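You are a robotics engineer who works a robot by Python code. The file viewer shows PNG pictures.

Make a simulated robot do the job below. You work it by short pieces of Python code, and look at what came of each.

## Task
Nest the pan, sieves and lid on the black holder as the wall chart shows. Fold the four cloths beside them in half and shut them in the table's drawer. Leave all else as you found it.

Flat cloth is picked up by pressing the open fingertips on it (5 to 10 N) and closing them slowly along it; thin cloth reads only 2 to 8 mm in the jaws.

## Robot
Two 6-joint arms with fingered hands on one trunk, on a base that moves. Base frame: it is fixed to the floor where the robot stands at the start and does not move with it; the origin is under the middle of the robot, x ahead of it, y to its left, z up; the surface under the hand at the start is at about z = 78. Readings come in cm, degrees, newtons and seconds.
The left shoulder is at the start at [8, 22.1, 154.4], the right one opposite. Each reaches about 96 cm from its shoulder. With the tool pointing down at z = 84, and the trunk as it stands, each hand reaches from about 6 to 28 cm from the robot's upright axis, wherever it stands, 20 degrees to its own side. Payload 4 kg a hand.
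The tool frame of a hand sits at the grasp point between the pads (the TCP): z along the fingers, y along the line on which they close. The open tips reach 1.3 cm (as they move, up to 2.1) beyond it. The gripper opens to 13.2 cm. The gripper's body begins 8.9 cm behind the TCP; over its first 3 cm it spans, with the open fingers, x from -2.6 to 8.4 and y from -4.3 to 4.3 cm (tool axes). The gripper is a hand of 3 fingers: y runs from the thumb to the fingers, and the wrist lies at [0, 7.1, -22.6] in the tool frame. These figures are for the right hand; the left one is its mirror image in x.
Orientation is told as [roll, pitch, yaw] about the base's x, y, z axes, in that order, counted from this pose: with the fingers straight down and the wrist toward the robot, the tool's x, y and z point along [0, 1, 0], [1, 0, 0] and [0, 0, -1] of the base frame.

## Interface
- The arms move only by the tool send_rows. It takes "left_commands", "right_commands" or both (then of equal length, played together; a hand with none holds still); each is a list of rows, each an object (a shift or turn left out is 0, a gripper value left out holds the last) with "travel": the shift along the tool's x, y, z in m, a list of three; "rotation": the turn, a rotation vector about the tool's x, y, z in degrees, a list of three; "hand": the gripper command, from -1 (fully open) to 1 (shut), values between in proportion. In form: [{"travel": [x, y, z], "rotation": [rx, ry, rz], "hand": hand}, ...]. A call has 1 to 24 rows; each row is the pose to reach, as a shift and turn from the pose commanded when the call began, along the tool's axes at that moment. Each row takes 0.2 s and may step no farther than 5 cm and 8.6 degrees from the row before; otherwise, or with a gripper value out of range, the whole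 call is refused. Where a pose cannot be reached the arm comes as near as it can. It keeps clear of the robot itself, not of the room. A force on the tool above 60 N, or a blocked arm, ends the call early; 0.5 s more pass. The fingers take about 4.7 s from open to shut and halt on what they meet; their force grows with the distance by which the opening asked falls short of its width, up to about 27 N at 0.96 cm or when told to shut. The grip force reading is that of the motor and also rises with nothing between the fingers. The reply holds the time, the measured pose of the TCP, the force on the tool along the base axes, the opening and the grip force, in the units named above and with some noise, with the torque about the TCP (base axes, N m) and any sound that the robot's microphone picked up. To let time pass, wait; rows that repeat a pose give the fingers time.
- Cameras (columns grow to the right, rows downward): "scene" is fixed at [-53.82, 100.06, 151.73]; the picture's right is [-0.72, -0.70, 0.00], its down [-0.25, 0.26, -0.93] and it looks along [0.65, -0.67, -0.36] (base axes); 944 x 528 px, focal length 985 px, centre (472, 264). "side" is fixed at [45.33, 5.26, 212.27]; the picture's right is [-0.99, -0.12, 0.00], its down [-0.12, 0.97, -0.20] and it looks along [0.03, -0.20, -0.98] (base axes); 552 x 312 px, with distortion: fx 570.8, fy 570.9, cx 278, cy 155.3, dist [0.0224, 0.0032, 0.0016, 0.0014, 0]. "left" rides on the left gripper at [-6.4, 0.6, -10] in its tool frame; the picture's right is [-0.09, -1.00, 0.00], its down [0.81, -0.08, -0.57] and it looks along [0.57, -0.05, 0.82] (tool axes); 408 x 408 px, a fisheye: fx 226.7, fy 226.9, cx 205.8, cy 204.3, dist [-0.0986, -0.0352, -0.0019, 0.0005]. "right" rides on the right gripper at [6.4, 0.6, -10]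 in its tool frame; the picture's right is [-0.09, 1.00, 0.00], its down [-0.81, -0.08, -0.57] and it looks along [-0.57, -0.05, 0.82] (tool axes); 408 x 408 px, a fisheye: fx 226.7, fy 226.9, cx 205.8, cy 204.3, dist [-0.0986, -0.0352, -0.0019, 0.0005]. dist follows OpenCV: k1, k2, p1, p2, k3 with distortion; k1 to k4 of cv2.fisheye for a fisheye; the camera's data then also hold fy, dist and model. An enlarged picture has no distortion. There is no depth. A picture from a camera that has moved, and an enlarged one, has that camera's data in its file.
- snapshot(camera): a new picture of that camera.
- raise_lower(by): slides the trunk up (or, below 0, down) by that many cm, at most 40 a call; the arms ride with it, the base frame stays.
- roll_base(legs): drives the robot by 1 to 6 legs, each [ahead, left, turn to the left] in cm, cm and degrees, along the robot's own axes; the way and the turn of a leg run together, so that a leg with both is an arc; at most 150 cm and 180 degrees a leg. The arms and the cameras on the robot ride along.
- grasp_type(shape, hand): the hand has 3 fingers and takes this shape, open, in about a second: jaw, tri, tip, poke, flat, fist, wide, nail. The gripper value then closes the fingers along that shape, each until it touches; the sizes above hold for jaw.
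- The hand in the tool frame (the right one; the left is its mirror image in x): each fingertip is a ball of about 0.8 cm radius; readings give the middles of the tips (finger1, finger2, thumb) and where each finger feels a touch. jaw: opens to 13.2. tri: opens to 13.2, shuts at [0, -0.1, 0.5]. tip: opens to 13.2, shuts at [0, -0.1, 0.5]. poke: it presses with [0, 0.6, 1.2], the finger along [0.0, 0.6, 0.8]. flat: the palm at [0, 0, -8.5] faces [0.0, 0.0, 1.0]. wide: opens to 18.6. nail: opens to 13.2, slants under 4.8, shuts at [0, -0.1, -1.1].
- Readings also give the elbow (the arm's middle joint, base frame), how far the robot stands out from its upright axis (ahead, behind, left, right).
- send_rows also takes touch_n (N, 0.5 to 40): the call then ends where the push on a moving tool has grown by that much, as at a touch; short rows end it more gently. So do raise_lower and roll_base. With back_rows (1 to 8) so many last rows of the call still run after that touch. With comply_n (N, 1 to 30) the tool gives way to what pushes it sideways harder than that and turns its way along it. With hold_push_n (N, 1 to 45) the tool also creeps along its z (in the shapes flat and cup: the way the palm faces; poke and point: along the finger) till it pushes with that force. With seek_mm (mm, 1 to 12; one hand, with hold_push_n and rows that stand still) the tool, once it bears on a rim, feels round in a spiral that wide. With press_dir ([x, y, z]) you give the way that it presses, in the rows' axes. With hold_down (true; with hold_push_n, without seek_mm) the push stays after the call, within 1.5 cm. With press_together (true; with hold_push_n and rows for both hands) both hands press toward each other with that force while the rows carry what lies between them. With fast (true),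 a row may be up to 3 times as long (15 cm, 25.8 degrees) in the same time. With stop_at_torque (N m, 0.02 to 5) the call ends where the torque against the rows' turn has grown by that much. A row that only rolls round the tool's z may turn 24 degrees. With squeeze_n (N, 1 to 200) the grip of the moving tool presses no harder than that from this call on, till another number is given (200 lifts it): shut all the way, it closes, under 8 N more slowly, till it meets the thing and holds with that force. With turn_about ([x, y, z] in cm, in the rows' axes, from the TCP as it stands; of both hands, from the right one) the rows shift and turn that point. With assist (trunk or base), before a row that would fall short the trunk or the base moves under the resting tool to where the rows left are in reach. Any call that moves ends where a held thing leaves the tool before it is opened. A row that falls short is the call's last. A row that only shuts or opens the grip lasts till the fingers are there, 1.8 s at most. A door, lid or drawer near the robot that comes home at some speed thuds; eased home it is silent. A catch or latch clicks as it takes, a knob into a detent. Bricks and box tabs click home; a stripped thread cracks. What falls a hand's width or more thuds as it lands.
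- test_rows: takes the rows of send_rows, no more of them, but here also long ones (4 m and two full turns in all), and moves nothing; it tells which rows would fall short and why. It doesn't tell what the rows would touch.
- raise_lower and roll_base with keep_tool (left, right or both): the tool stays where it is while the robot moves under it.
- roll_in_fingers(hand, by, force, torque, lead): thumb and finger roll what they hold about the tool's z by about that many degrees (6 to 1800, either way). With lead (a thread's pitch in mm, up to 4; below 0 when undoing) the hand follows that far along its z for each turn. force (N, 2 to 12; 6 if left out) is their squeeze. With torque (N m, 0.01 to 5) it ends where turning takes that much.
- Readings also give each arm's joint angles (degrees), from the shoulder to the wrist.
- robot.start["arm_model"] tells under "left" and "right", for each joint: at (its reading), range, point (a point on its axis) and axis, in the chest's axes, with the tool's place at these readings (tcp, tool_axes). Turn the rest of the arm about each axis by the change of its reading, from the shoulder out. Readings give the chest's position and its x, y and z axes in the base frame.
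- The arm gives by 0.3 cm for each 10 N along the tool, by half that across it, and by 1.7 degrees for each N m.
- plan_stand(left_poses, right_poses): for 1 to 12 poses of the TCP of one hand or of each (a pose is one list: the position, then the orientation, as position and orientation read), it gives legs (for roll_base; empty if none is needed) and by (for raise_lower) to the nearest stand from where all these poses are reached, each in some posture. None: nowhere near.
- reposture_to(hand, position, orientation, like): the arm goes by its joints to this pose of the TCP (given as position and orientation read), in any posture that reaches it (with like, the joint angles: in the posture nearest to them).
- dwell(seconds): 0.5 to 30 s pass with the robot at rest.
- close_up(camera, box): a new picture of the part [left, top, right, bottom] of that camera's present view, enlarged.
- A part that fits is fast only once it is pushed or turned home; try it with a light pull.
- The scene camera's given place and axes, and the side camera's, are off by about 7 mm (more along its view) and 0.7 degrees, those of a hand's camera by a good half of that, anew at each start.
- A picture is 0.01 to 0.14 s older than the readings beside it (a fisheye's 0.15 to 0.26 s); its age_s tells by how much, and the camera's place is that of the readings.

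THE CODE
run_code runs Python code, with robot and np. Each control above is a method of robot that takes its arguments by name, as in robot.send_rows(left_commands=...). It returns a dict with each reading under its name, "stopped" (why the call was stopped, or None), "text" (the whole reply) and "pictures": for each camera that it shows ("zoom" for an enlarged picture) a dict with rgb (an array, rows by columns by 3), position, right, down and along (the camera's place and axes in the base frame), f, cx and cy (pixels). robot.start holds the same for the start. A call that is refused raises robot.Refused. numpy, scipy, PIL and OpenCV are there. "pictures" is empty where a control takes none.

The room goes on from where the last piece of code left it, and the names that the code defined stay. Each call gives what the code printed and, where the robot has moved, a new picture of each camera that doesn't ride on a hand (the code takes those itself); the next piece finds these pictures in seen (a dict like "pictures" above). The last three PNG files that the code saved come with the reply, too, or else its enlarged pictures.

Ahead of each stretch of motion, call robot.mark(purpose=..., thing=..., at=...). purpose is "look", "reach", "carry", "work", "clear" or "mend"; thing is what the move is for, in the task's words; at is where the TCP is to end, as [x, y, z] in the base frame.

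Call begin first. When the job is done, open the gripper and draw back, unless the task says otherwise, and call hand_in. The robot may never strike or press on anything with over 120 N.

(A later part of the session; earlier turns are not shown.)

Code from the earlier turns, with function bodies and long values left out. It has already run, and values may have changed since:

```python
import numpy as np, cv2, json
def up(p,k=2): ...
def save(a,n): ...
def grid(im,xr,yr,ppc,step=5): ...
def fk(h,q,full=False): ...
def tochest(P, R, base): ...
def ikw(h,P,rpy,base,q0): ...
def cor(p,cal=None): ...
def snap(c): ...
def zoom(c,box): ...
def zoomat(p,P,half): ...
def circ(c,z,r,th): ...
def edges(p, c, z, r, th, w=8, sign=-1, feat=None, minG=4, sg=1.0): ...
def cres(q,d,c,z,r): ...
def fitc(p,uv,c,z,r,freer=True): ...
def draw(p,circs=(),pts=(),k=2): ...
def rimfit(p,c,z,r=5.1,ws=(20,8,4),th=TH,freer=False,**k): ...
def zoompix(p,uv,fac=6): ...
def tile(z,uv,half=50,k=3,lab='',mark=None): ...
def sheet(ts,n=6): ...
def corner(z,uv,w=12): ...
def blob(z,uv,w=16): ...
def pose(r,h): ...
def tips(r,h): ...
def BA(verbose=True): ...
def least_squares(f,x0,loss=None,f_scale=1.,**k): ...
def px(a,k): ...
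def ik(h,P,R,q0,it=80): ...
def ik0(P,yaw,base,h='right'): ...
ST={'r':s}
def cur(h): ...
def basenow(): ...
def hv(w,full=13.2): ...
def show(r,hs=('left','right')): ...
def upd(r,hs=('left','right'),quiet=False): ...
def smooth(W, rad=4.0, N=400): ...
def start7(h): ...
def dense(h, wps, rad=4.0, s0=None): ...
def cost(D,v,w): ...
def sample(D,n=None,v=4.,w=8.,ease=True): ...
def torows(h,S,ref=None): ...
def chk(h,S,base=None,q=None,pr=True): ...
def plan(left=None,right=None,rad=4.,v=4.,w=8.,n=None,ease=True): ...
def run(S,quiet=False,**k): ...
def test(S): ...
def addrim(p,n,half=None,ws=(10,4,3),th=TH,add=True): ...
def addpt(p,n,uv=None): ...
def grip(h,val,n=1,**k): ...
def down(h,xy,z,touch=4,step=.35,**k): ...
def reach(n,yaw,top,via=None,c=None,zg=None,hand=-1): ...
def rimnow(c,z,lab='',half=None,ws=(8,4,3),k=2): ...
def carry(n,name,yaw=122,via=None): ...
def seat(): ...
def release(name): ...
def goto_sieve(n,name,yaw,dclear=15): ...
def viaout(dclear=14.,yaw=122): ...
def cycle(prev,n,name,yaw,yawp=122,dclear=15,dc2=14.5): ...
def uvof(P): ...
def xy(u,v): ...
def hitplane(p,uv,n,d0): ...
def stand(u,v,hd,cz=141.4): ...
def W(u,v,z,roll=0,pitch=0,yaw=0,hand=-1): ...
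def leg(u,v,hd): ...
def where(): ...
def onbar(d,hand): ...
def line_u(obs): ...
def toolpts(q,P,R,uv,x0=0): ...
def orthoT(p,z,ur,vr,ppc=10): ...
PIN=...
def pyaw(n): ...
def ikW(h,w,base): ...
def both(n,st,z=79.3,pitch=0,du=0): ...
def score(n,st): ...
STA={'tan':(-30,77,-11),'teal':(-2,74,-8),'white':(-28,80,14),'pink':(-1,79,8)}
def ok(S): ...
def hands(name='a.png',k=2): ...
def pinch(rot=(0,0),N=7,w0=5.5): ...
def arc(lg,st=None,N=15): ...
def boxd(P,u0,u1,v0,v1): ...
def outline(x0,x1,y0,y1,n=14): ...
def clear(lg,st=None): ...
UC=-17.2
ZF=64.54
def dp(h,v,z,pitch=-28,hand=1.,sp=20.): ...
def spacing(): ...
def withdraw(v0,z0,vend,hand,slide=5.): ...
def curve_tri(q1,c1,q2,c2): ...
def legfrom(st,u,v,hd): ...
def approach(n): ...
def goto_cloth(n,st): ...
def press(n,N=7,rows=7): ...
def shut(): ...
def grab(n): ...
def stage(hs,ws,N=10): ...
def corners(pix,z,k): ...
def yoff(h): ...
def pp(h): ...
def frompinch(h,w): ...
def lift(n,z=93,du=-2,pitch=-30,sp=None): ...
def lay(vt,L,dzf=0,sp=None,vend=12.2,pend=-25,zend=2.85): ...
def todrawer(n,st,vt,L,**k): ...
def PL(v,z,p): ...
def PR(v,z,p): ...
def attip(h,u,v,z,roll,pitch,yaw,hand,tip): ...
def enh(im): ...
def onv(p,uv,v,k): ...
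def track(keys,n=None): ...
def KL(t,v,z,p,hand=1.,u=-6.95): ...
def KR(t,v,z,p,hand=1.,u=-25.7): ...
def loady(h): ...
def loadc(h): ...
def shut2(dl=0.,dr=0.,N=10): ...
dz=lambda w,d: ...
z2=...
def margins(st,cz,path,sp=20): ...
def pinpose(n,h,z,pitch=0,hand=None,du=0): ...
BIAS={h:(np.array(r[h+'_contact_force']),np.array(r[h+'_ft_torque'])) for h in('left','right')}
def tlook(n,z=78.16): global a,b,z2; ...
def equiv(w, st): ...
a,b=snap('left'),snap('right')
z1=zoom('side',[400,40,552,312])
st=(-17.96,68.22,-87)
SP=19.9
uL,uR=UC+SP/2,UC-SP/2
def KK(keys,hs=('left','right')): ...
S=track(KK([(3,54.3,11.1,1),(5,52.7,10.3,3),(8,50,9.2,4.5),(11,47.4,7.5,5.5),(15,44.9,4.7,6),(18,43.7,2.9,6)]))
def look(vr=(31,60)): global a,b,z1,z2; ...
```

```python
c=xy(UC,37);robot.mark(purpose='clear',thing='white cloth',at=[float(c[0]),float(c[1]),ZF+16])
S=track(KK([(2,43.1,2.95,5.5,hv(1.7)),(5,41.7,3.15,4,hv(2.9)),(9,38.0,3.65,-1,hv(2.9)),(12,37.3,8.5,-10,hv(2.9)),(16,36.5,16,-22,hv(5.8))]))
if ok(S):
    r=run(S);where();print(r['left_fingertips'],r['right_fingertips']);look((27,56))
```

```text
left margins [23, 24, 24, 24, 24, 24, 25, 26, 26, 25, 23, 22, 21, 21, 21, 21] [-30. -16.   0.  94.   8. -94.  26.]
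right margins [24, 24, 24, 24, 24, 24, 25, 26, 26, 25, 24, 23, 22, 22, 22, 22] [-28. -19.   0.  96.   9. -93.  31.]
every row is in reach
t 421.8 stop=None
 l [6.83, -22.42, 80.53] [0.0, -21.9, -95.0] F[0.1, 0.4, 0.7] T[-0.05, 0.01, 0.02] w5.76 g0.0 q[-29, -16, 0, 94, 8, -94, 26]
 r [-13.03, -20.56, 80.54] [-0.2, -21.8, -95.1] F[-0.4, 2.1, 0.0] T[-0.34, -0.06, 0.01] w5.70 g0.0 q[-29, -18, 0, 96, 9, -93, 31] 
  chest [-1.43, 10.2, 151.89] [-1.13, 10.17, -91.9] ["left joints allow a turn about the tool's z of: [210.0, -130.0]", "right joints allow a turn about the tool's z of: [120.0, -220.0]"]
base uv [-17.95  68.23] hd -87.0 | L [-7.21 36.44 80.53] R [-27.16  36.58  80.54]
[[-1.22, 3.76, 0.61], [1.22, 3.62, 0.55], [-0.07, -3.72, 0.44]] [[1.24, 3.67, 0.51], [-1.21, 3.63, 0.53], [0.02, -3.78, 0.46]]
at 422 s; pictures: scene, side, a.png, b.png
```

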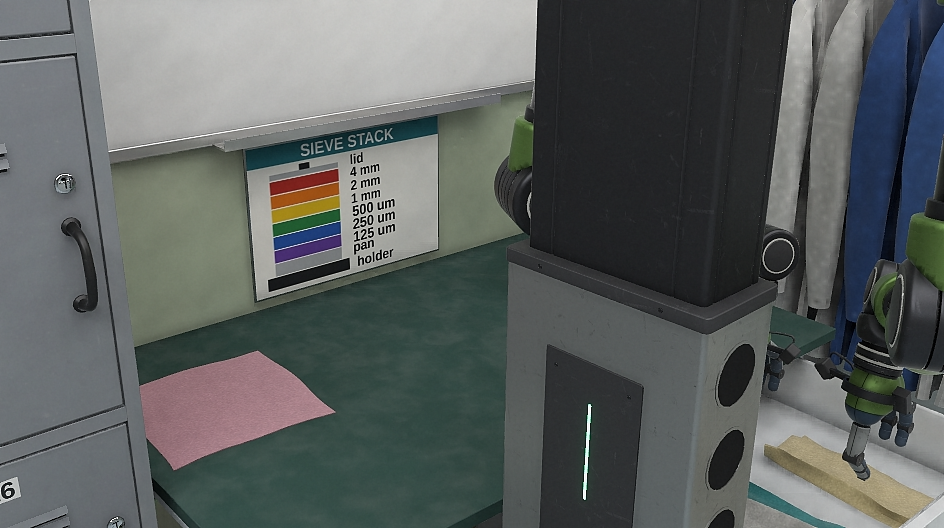

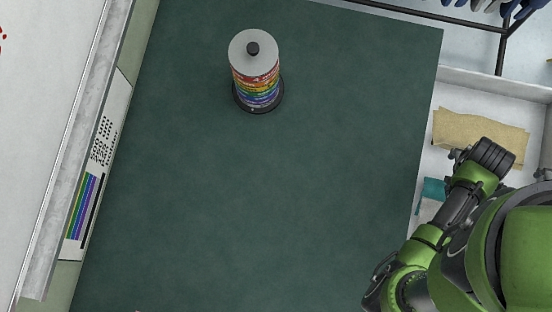

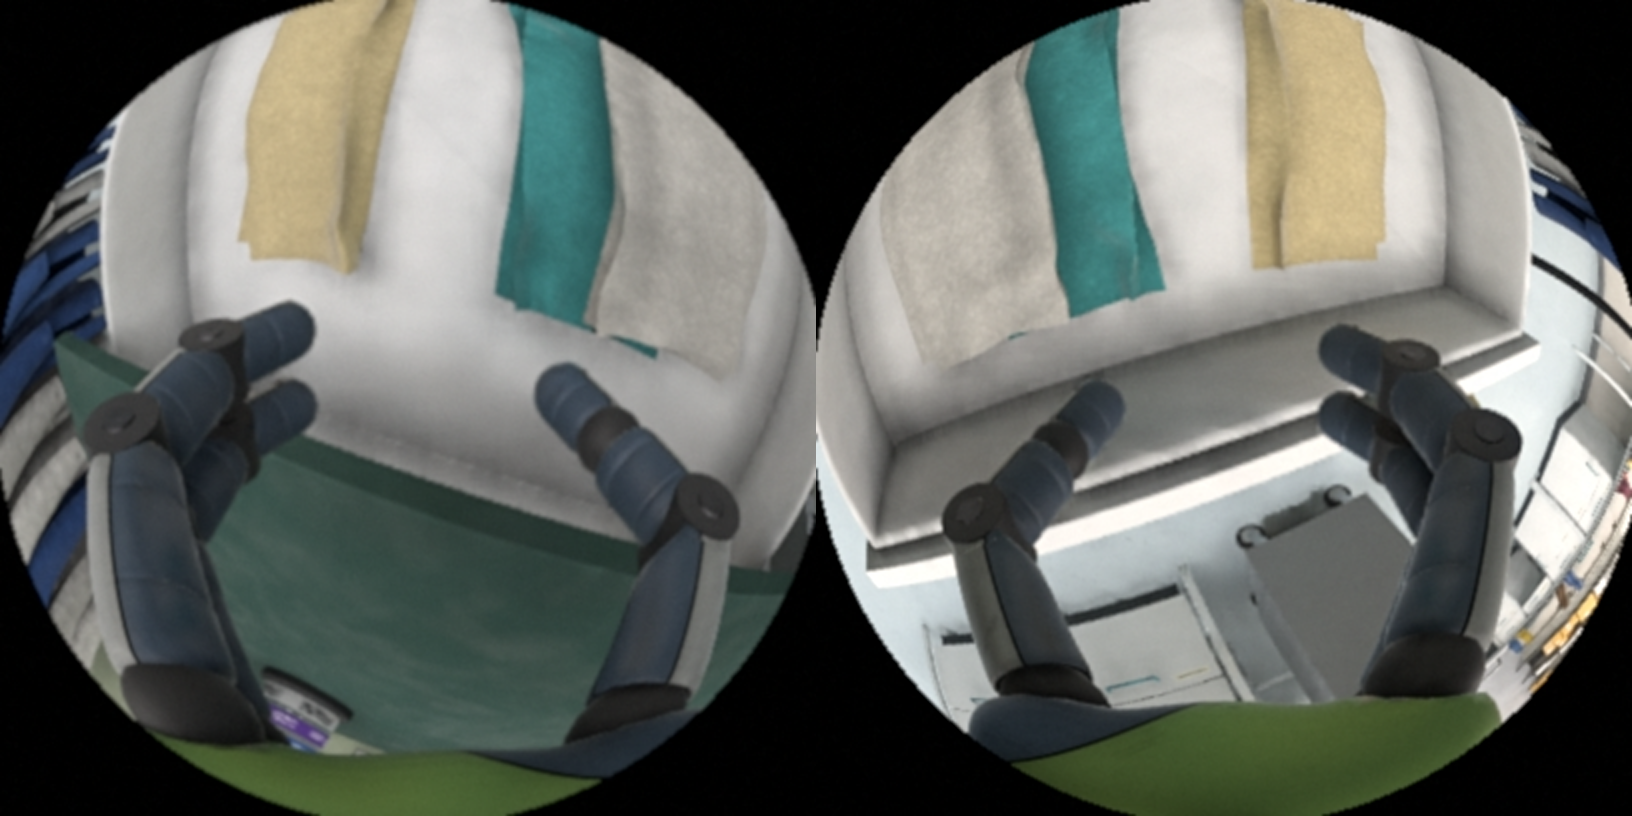

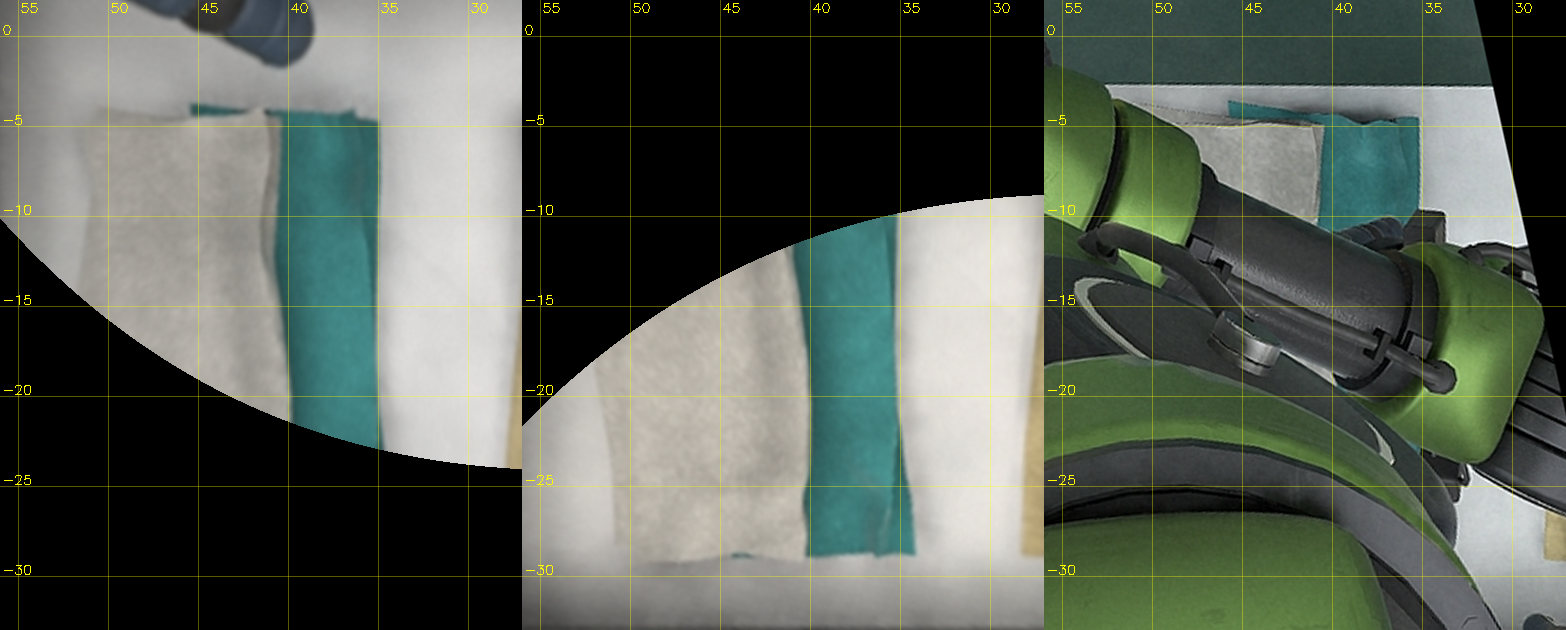

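```python
za=zoom('left',[275,110,408,215]);zb=zoom('right',[10,100,150,205])
A,B=enh(za) if False else za['rgb'],zb['rgb']
import cv2
def stretch(x):
    x=x.astype(float);lo,hi=np.percentile(x,3),np.percentile(x,99.5);return np.clip((x-lo)/(hi-lo)*255,0,255).astype(np.uint8)
save(np.hstack([cv2.resize(stretch(A),(800,800)),cv2.resize(stretch(B),(800,800))]),'a.png')
lg=leg(*STA['pink']);clear(lg)
for cz in(151.9,):
  for st in[(-1,79,8),(-2,79,8),(-2,80,10),(-1,80,12)]:
    for h in('left','right'):
        o=[]
        for z,p in((82.3,-9),(80.1,-.5),(79.4,-.3)):
            q,e,m=ikW(h,pinpose('pink',h,z,p),stand(*st,cz));o.append((int(q[3]),int(115+q[5]),int(m)) if e<.1 else 'x')
        print(st,h,o)
```

```text
leg [ 7.  21.5 95. ] clear col-drawer 5.2 col-table 2.9 base-leg 1.8 hand-stack 27.6 hand-locker 22.2
(-1, 79, 8) left [(63, 6, 6), (43, 8, 8), (39, 10, 10)]
(-1, 79, 8) right [(60, 13, 13), (40, 15, 15), (36, 17, 17)]
(-2, 79, 8) left [(60, 6, 6), (38, 9, 9), (34, 12, 12)]
(-2, 79, 8) right [(57, 13, 13), (36, 16, 16), (31, 19, 19)]
(-2, 80, 10) left [(58, 7, 7), (34, 11, 11), (29, 14, 14)]
(-2, 80, 10) right [(61, 12, 12), (42, 14, 14), (39, 15, 15)]
(-1, 80, 12) left [(59, 7, 7), (35, 11, 11), (31, 13, 13)]
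(-1, 80, 12) right [(65, 11, 11), (49, 12, 12), (46, 13, 13)]
at 422 s; pictures: a.png
```

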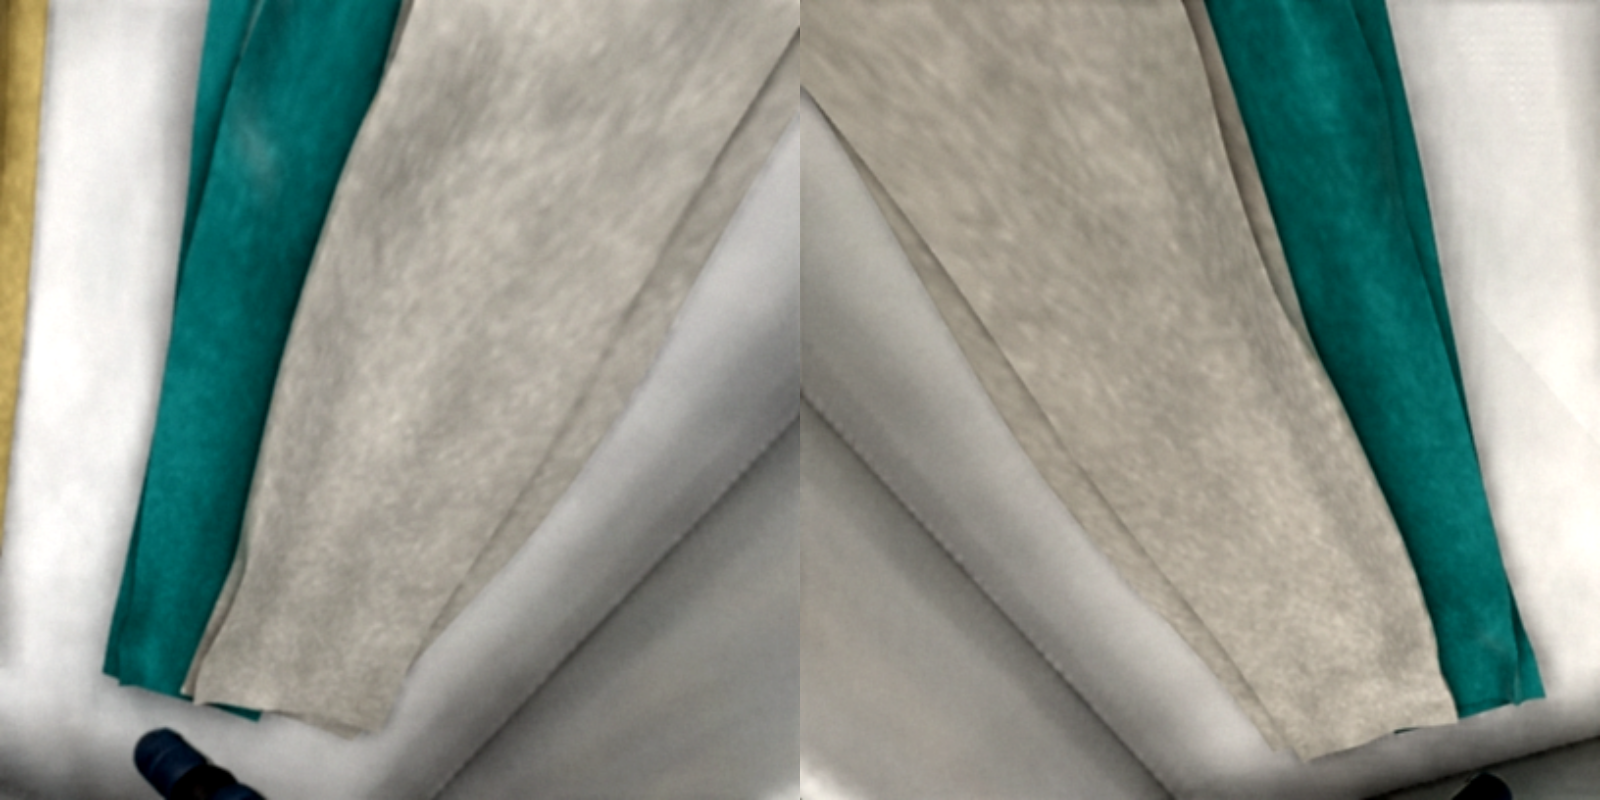

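```python
stp=(-1.3,78.7,8)
c=xy(*np.mean(PIN['pink'],0));robot.mark(purpose='reach',thing='pink cloth',at=[float(c[0]),float(c[1]),79.5])
wp={}
for h in('left','right'):
    u,v=PIN['pink'][0 if h=='right' else 1]
    w=equiv(W(u-8,v-6,86.5,0,-20,pyaw('pink')+4,hv(5.8)),stp);w0=start7(h);w[5]+=360*np.round((w0[5]-w[5])/360)
    m=w0+(w-w0)*.35;m[2]=85;wp[h]=[m,w];print(h,uvof(w[:3]),w[3:6])
S=plan(**wp,v=2.4,w=5,rad=2)
for h in S: chk(h,S[h])
if ok(S):
    r=run(S);where();lg=leg(*stp);clear(lg)
```

```text
left [[-0.75 27.49 86.5 ]] [  0.   -20.   -98.62]
right [[-20.6   30.16  86.5 ]] [  0.   -20.   -98.62]
left margins [18, 15, 11, 9, 7, 6, 6] [ -12.   -7.    0.   96.    2. -109.    5.]
right margins [20, 17, 14, 12, 11, 10, 10] [ -31.   -6.    0.   95.   13. -105.   40.]
every row is in reach
t 424.1 stop=None
 l [12.51, -31.89, 86.42] [-0.1, -19.8, -98.5] F[0.0, 0.6, 1.1] T[-0.06, 0.01, 0.03] w5.76 g0.1 q[-11, -7, 0, 97, 2, -110, 5]
 r [-7.04, -27.52, 86.43] [0.0, -20.2, -98.5] F[0.2, 2.9, 0.1] T[-0.46, 0.05, -0.01] w5.73 g0.0 q[-32, -6, 0, 96, 13, -105, 40] 
  chest [-1.4, 10.1, 151.89] [-1.13, 10.17, -91.9] ["left joints allow a turn about the tool's z of: [170.0, -160.0]", "right joints allow a turn about the tool's z of: [120.0, -220.0]"]
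base uv [-17.95  68.23] hd -87.0 | L [-0.74 27.5  86.42] R [-20.59  30.17  86.43]
leg [ 7. 21. 95.] clear col-drawer 5.0 col-table 3.1 base-leg 2.1 hand-stack 18.9 hand-locker 15.2
at 424 s; pictures: scene, side
```

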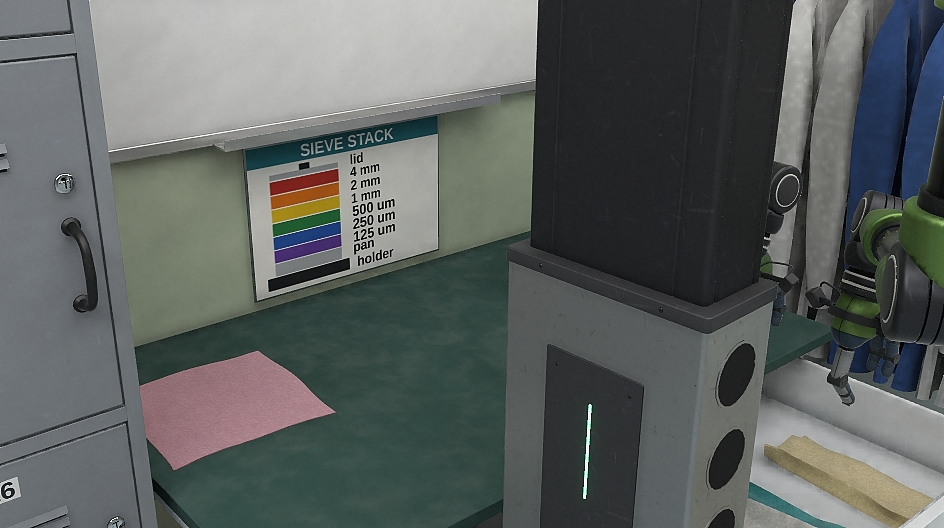

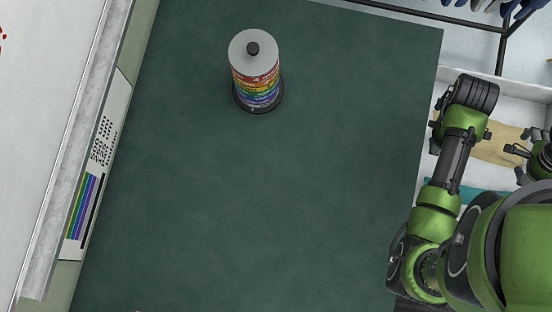

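```python
r=upd(robot.roll_base(legs=[lg]));where();print(r['text'].split('\n')[-3:]);tlook('pink')
S=approach('pink');ok(S)
```

```text
t 428.6 stop=None
 l [57.0, 36.82, 86.39] [-0.1, -19.8, -3.6] F[-0.4, 0.0, 1.2] T[-0.01, -0.02, 0.02] w5.76 g0.2 q[-12, -7, 0, 97, 2, -109, 5]
 r [54.34, 16.99, 86.46] [0.0, -20.2, -3.6] F[-2.0, -0.3, 0.6] T[0.04, -0.32, 0.02] w5.73 g0.1 q[-32, -6, 0, 96, 13, -105, 40] 
  chest [16.36, 19.4, 151.89] [15.88, 19.33, 2.9] ['cut short: leg 1']
base uv [-1.8  78.82] hd 7.8 | L [37.66 99.79 86.39] R [36.72 79.81 86.46]
['chest position: [16.36, 19.4, 151.89]', 'chest axes: [[0.9987, 0.0513, -0.0015], [-0.0513, 0.9987, 0.0], [0.0015, 0.0001, 1.0]]', 'cut short: leg 1']
left margins [5, 4, 4, 5, 6, 7, 9] [  -4.   25.    0.   42.   -4. -106.   -6.]
right margins [10, 10, 10, 11, 13, 14, 16] [-25.  27.   0.  38.  22. -99.  32.]
every row is in reach
at 429 s; pictures: scene, side, a.png, b.png, c.png
```

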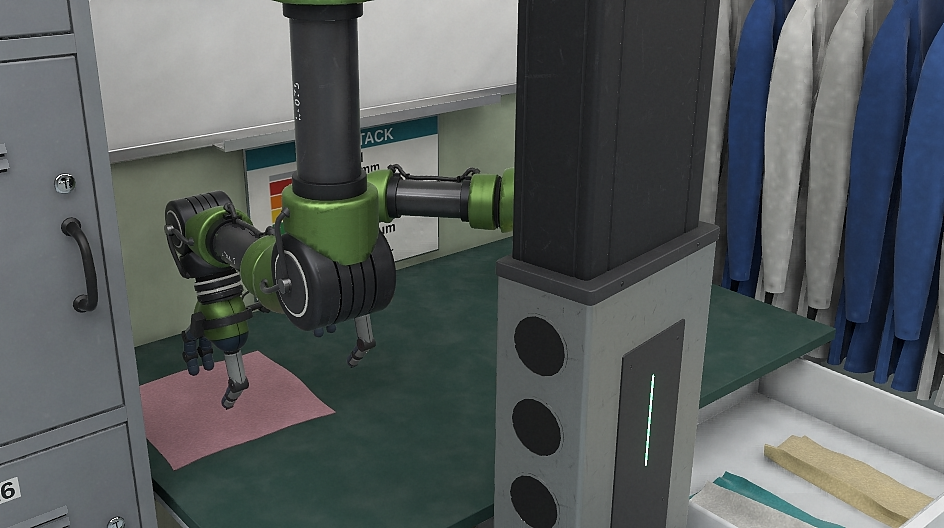

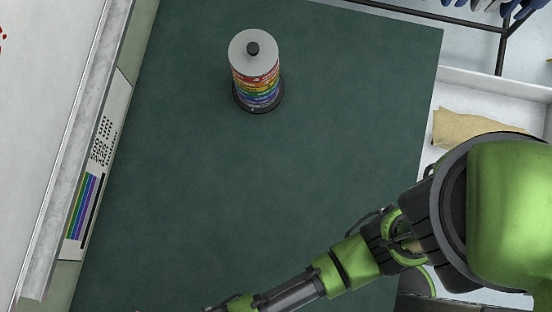

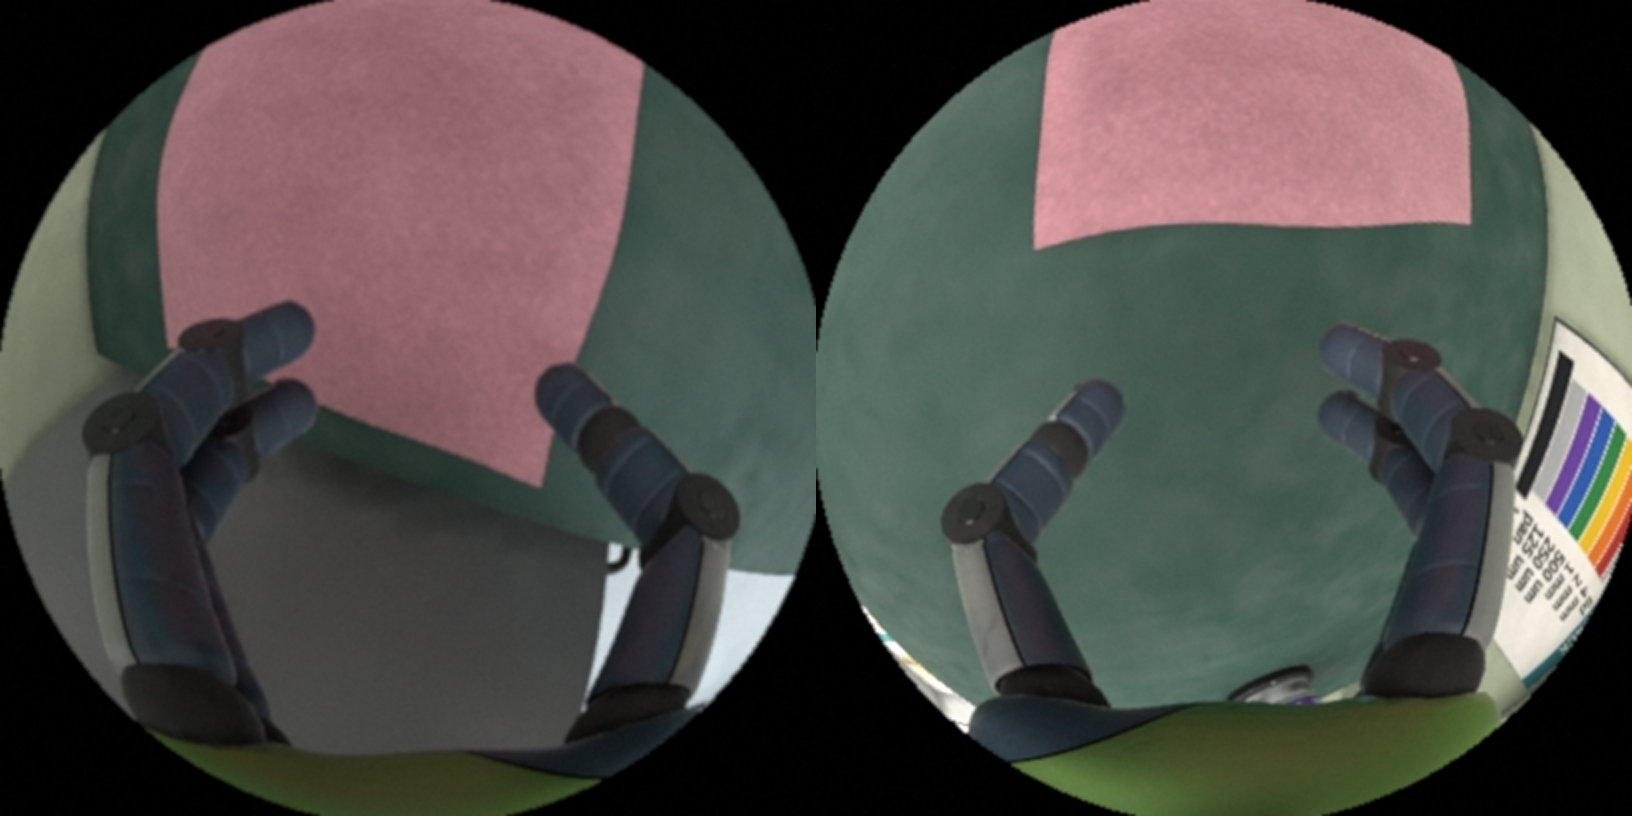

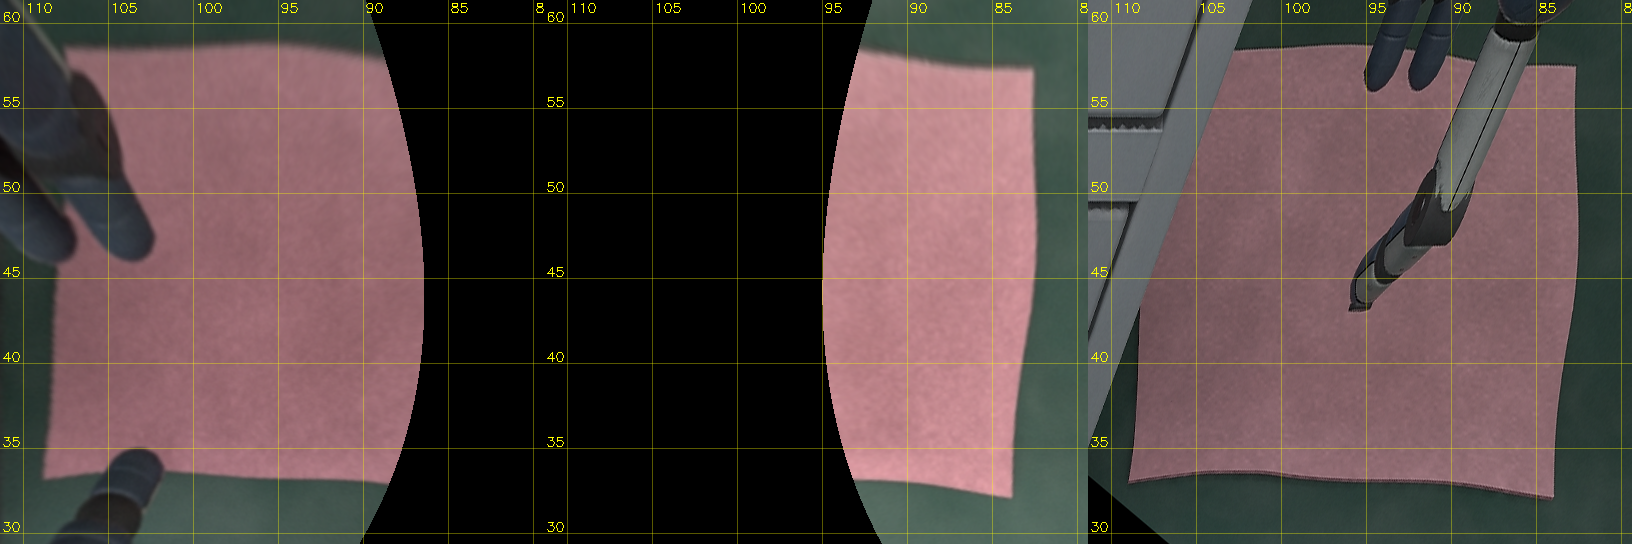

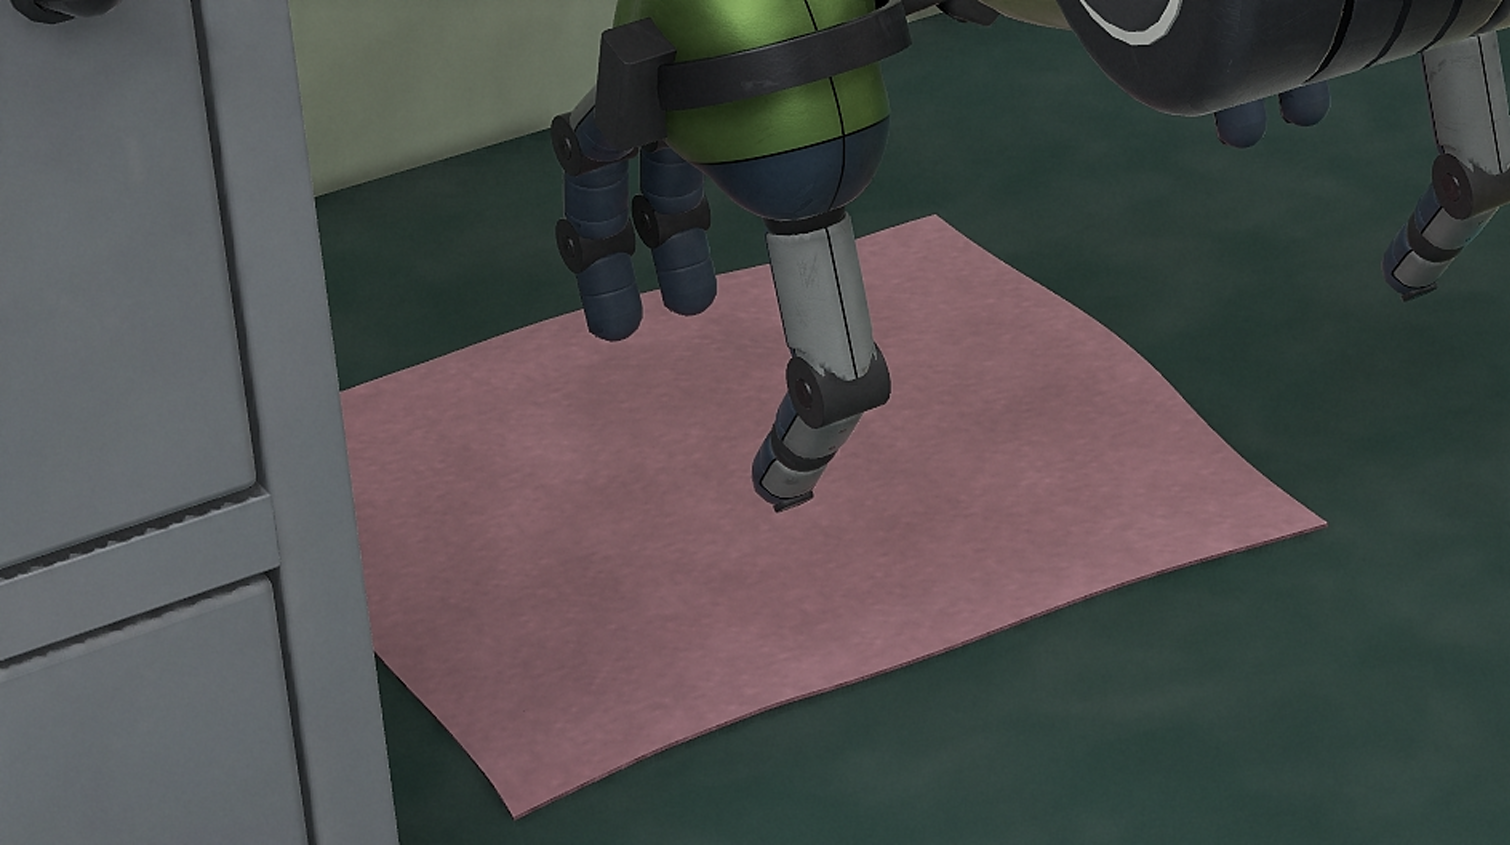

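```python
PIN['pink']=((44.85,85.35),(45.9,105.35))
S=approach('pink')
if ok(S):
    r=run(S);where();tlook('pink')
    for h in S: BIAS[h]=(np.array(r[h+'_contact_force']),np.array(r[h+'_ft_torque']))
    for h in S: chk(h,[pinpose('pink',h,zz,-.3) for zz in(79.5,79.0)])
    print(r['left_fingertips'],r['right_fingertips'])
```

```text
left margins [5, 4, 4, 5, 6, 7, 9] [  -4.   26.    0.   41.   -4. -106.   -6.]
right margins [10, 10, 10, 11, 13, 15, 16] [-24.  27.   0.  38.  22. -99.  32.]
every row is in reach
t 430.7 stop=None
 l [65.64, 41.67, 80.12] [0.1, -0.7, -8.2] F[0.0, -0.6, 0.1] T[0.1, -0.01, 0.0] w5.76 g0.0 q[-4, 24, 0, 44, -4, -107, -6]
 r [62.87, 21.84, 80.07] [0.1, -0.6, -8.0] F[-0.1, -0.1, 0.6] T[0.01, -0.05, 0.0] w5.73 g0.1 q[-25, 26, 0, 41, 22, -99, 33] 
  chest [16.49, 19.46, 151.89] [15.88, 19.33, 2.9] ["left joints allow a turn about the tool's z of: [160.0, -180.0]", "right joints allow a turn about the tool's z of: [130.0, -210.0]"]
base uv [-1.8  78.82] hd 7.8 | L [ 45.85 105.37  80.12] R [44.8  85.37 80.07]
left margins [11, 12] [  -4.   27.    0.   36.   -4. -103.   -6.]
right margins [18, 19] [-24.  29.   0.  32.  22. -96.  31.]
[[-1.22, 3.76, 0.61], [1.22, 3.62, 0.55], [-0.07, -3.72, 0.44]] [[1.24, 3.67, 0.51], [-1.24, 3.71, 0.48], [0.02, -3.78, 0.46]]
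at 431 s; pictures: scene, side, a.png, b.png, c.png
```

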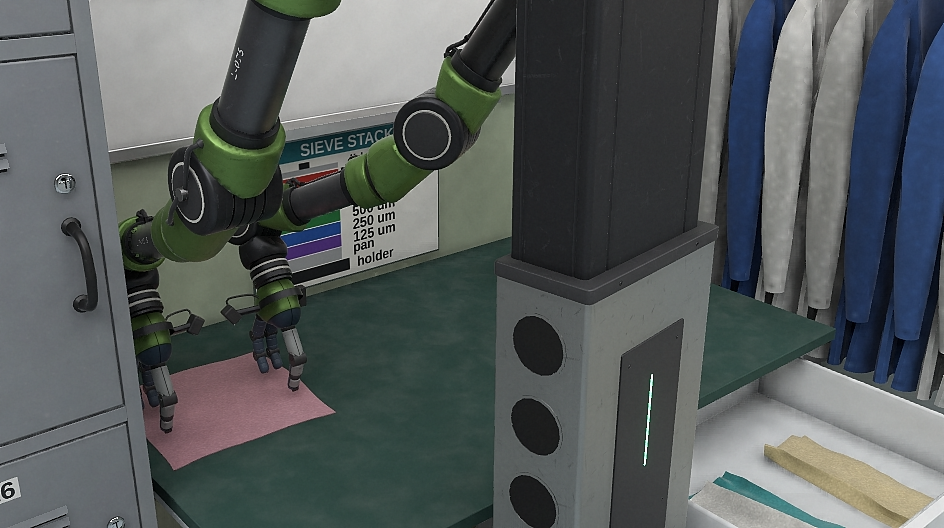

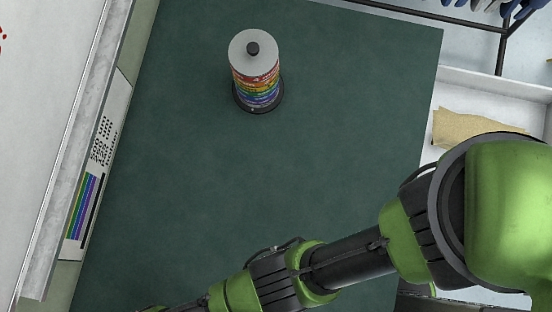

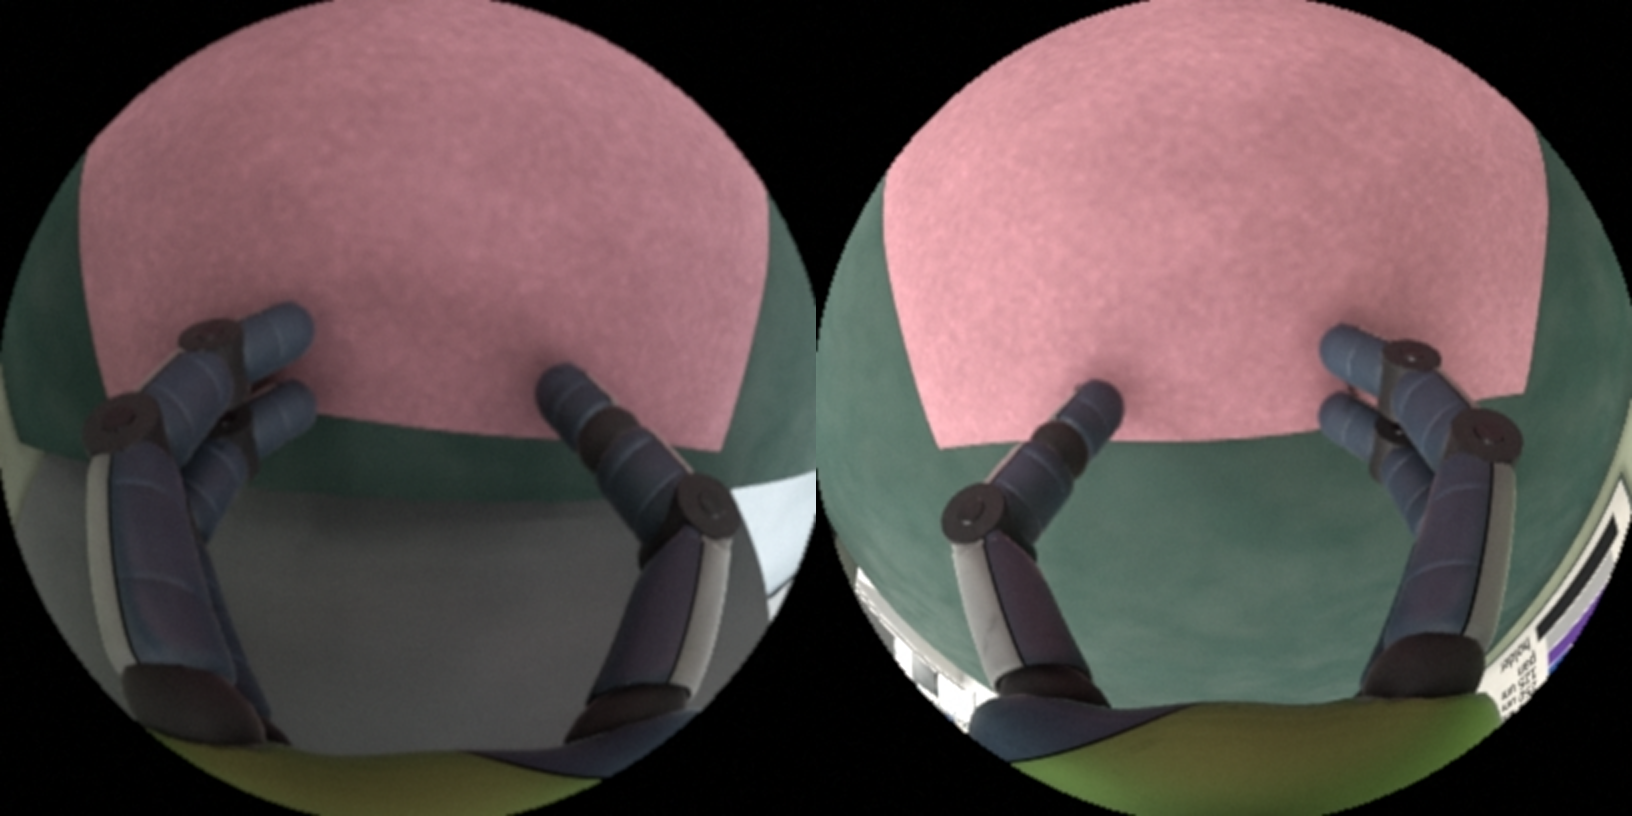

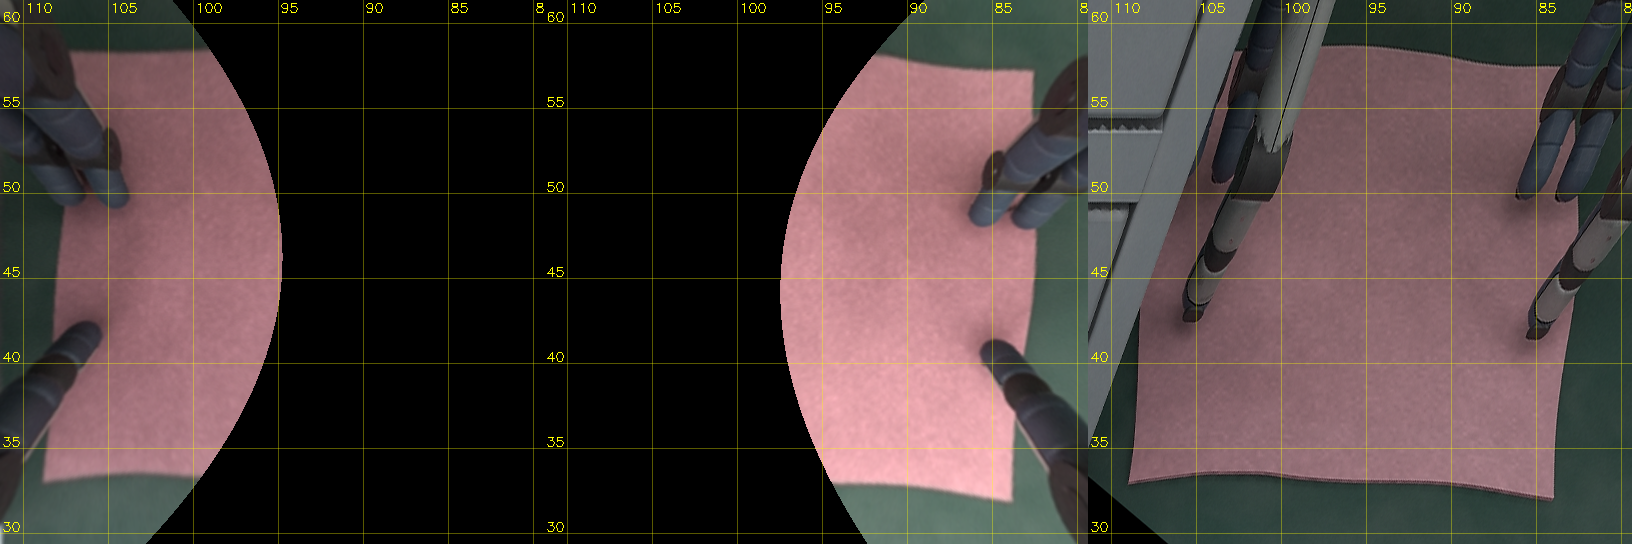

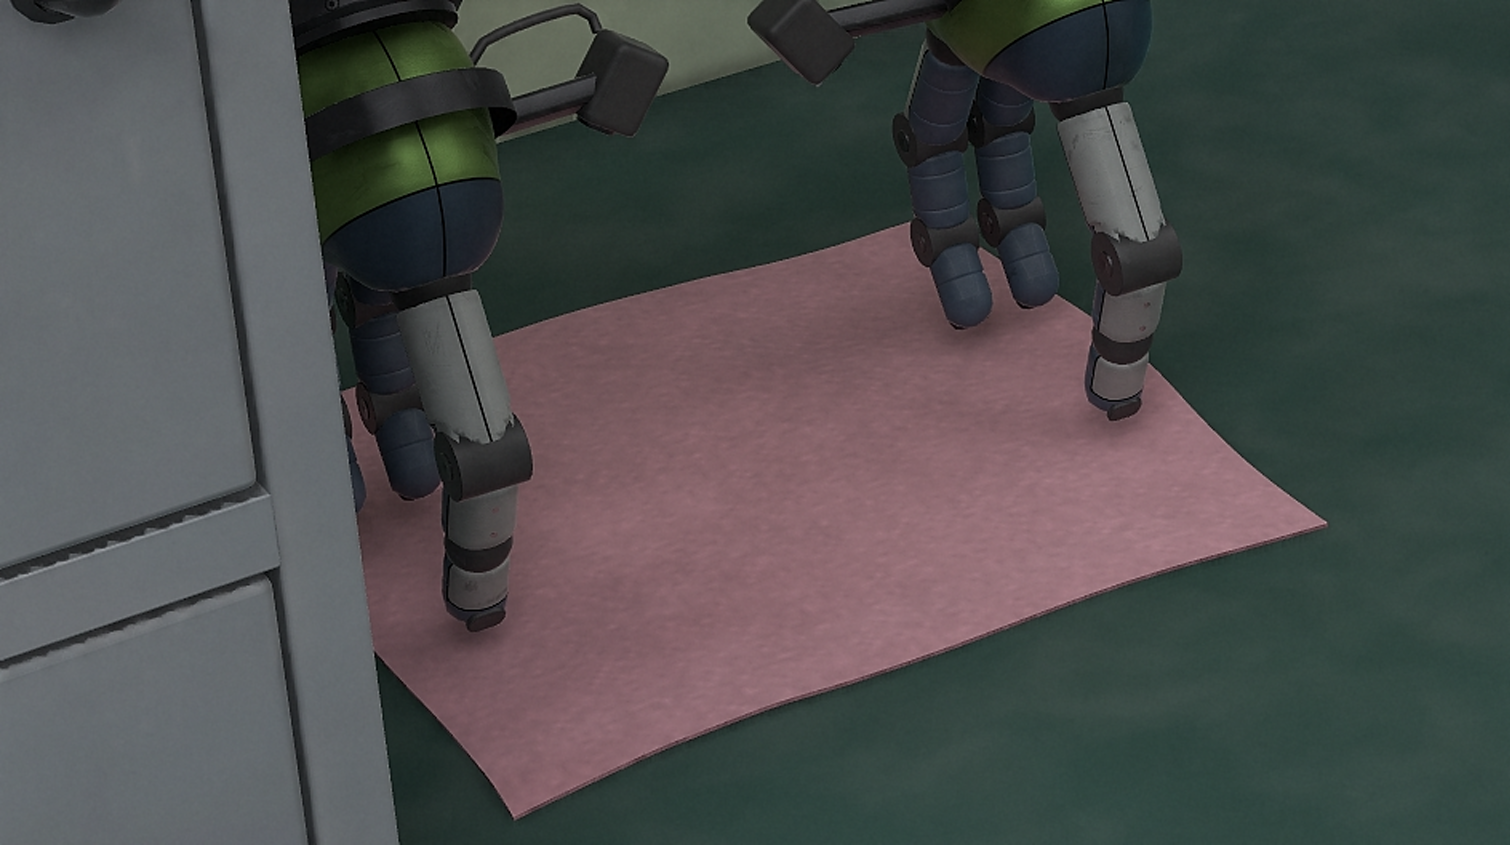

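```python
c=xy(*np.mean(PIN['pink'],0));robot.mark(purpose='work',thing='pink cloth',at=[float(c[0]),float(c[1]),79.4])
S={h:np.tile(pinpose('pink',h,79.5,p),(6,1)) for h,p in(('left',-.25),('right',-.35))}
r=run(S,hold_push_n=10);where()
for h in S: print(h,loadc(h),r[h+'_fingertips'],r.get(h+'_touch'))
```

```text
t 432.6 stop=None
 l [65.9, 41.59, 79.46] [-0.1, -0.4, -7.8] F[-2.5, -0.9, 9.3] T[0.04, -0.26, -0.04] w5.73 g0.1 q[-4, 27, 0, 38, -4, -104, -6]
 r [63.02, 21.87, 79.52] [-0.3, -0.1, -8.0] F[-2.8, 0.9, 9.6] T[-0.03, -0.01, -0.05] w5.73 g0.1 q[-25, 29, 0, 34, 22, -97, 32] 
  chest [16.28, 19.43, 151.89] [15.88, 19.33, 2.9] ['left_mean force: [-1.33, -0.24, 11.35]', 'right_mean force: [-2.34, -0.21, 11.21]', "left joints allow a turn about the tool's z of: [160.0, -180.0]", "right joints allow a turn about the tool's z of: [130.0, -210.0]"]
base uv [-1.8  78.82] hd 7.8 | L [ 46.12 105.31  79.46] R [44.95 85.42 79.52]
left {'N': 9.2, 'y': 2.8, 'x': -0.3} [[-1.19, 3.54, 0.46], [1.17, 3.61, 0.5], [-0.07, -3.72, 0.44]] None
right {'N': 9.0, 'y': -0.4, 'x': -0.5} [[1.24, 3.67, 0.51], [-1.16, 3.59, 0.46], [0.01, -3.85, 0.49]] None
at 433 s; pictures: scene, side
```

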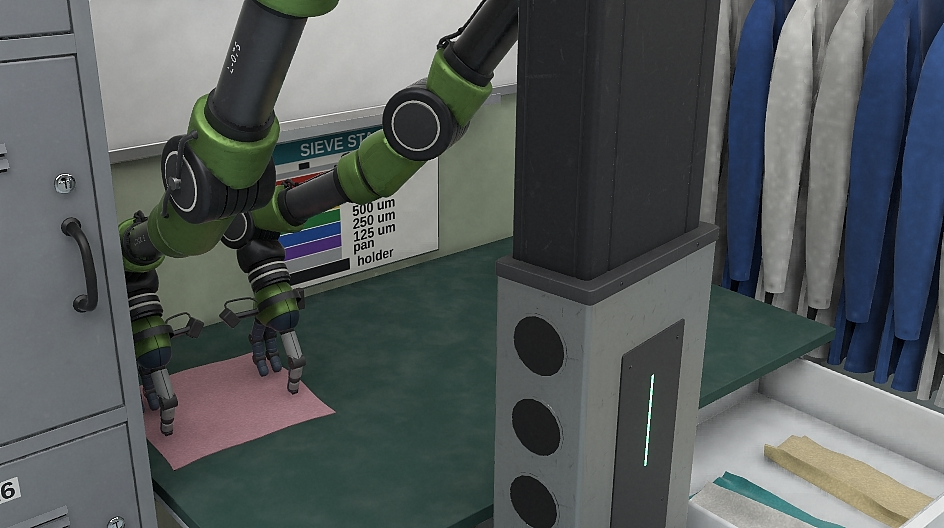

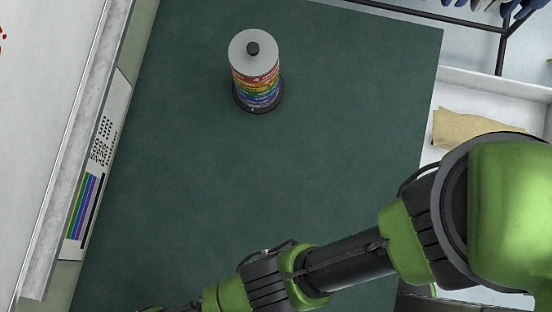

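```python
r=upd(robot.dwell(seconds=0.5))
for h in S: print(h,loadc(h),r[h+'_fingertips'],r.get(h+'_touch'))
```

```text
t 433.1 stop=None
 l [65.88, 41.59, 79.47] [-0.1, -0.4, -7.8] F[-3.1, -0.8, 9.5] T[0.02, -0.27, -0.03] w5.63 g0.2 q[-4, 27, 0, 38, -4, -104, -6]
 r [63.0, 21.88, 79.49] [-0.3, -0.2, -8.0] F[-3.2, 1.5, 8.9] T[-0.05, -0.01, -0.05] w5.82 g0.1 q[-25, 29, 0, 34, 22, -97, 32] 
  chest [16.26, 19.44, 151.9] [15.88, 19.33, 2.9] ['left_mean force: [-2.8, -0.65, 9.79]', 'right_mean force: [-3.13, 0.92, 9.04]']
left {'N': 9.4, 'y': 2.8, 'x': -0.5} [[-1.19, 3.54, 0.46], [1.17, 3.61, 0.5], [0.0, -3.71, 0.46]] None
right {'N': 8.3, 'y': -0.4, 'x': -0.8} [[1.17, 3.75, 0.48], [-1.16, 3.59, 0.46], [-0.01, -3.76, 0.39]] None
at 433 s; pictures: scene, side
```

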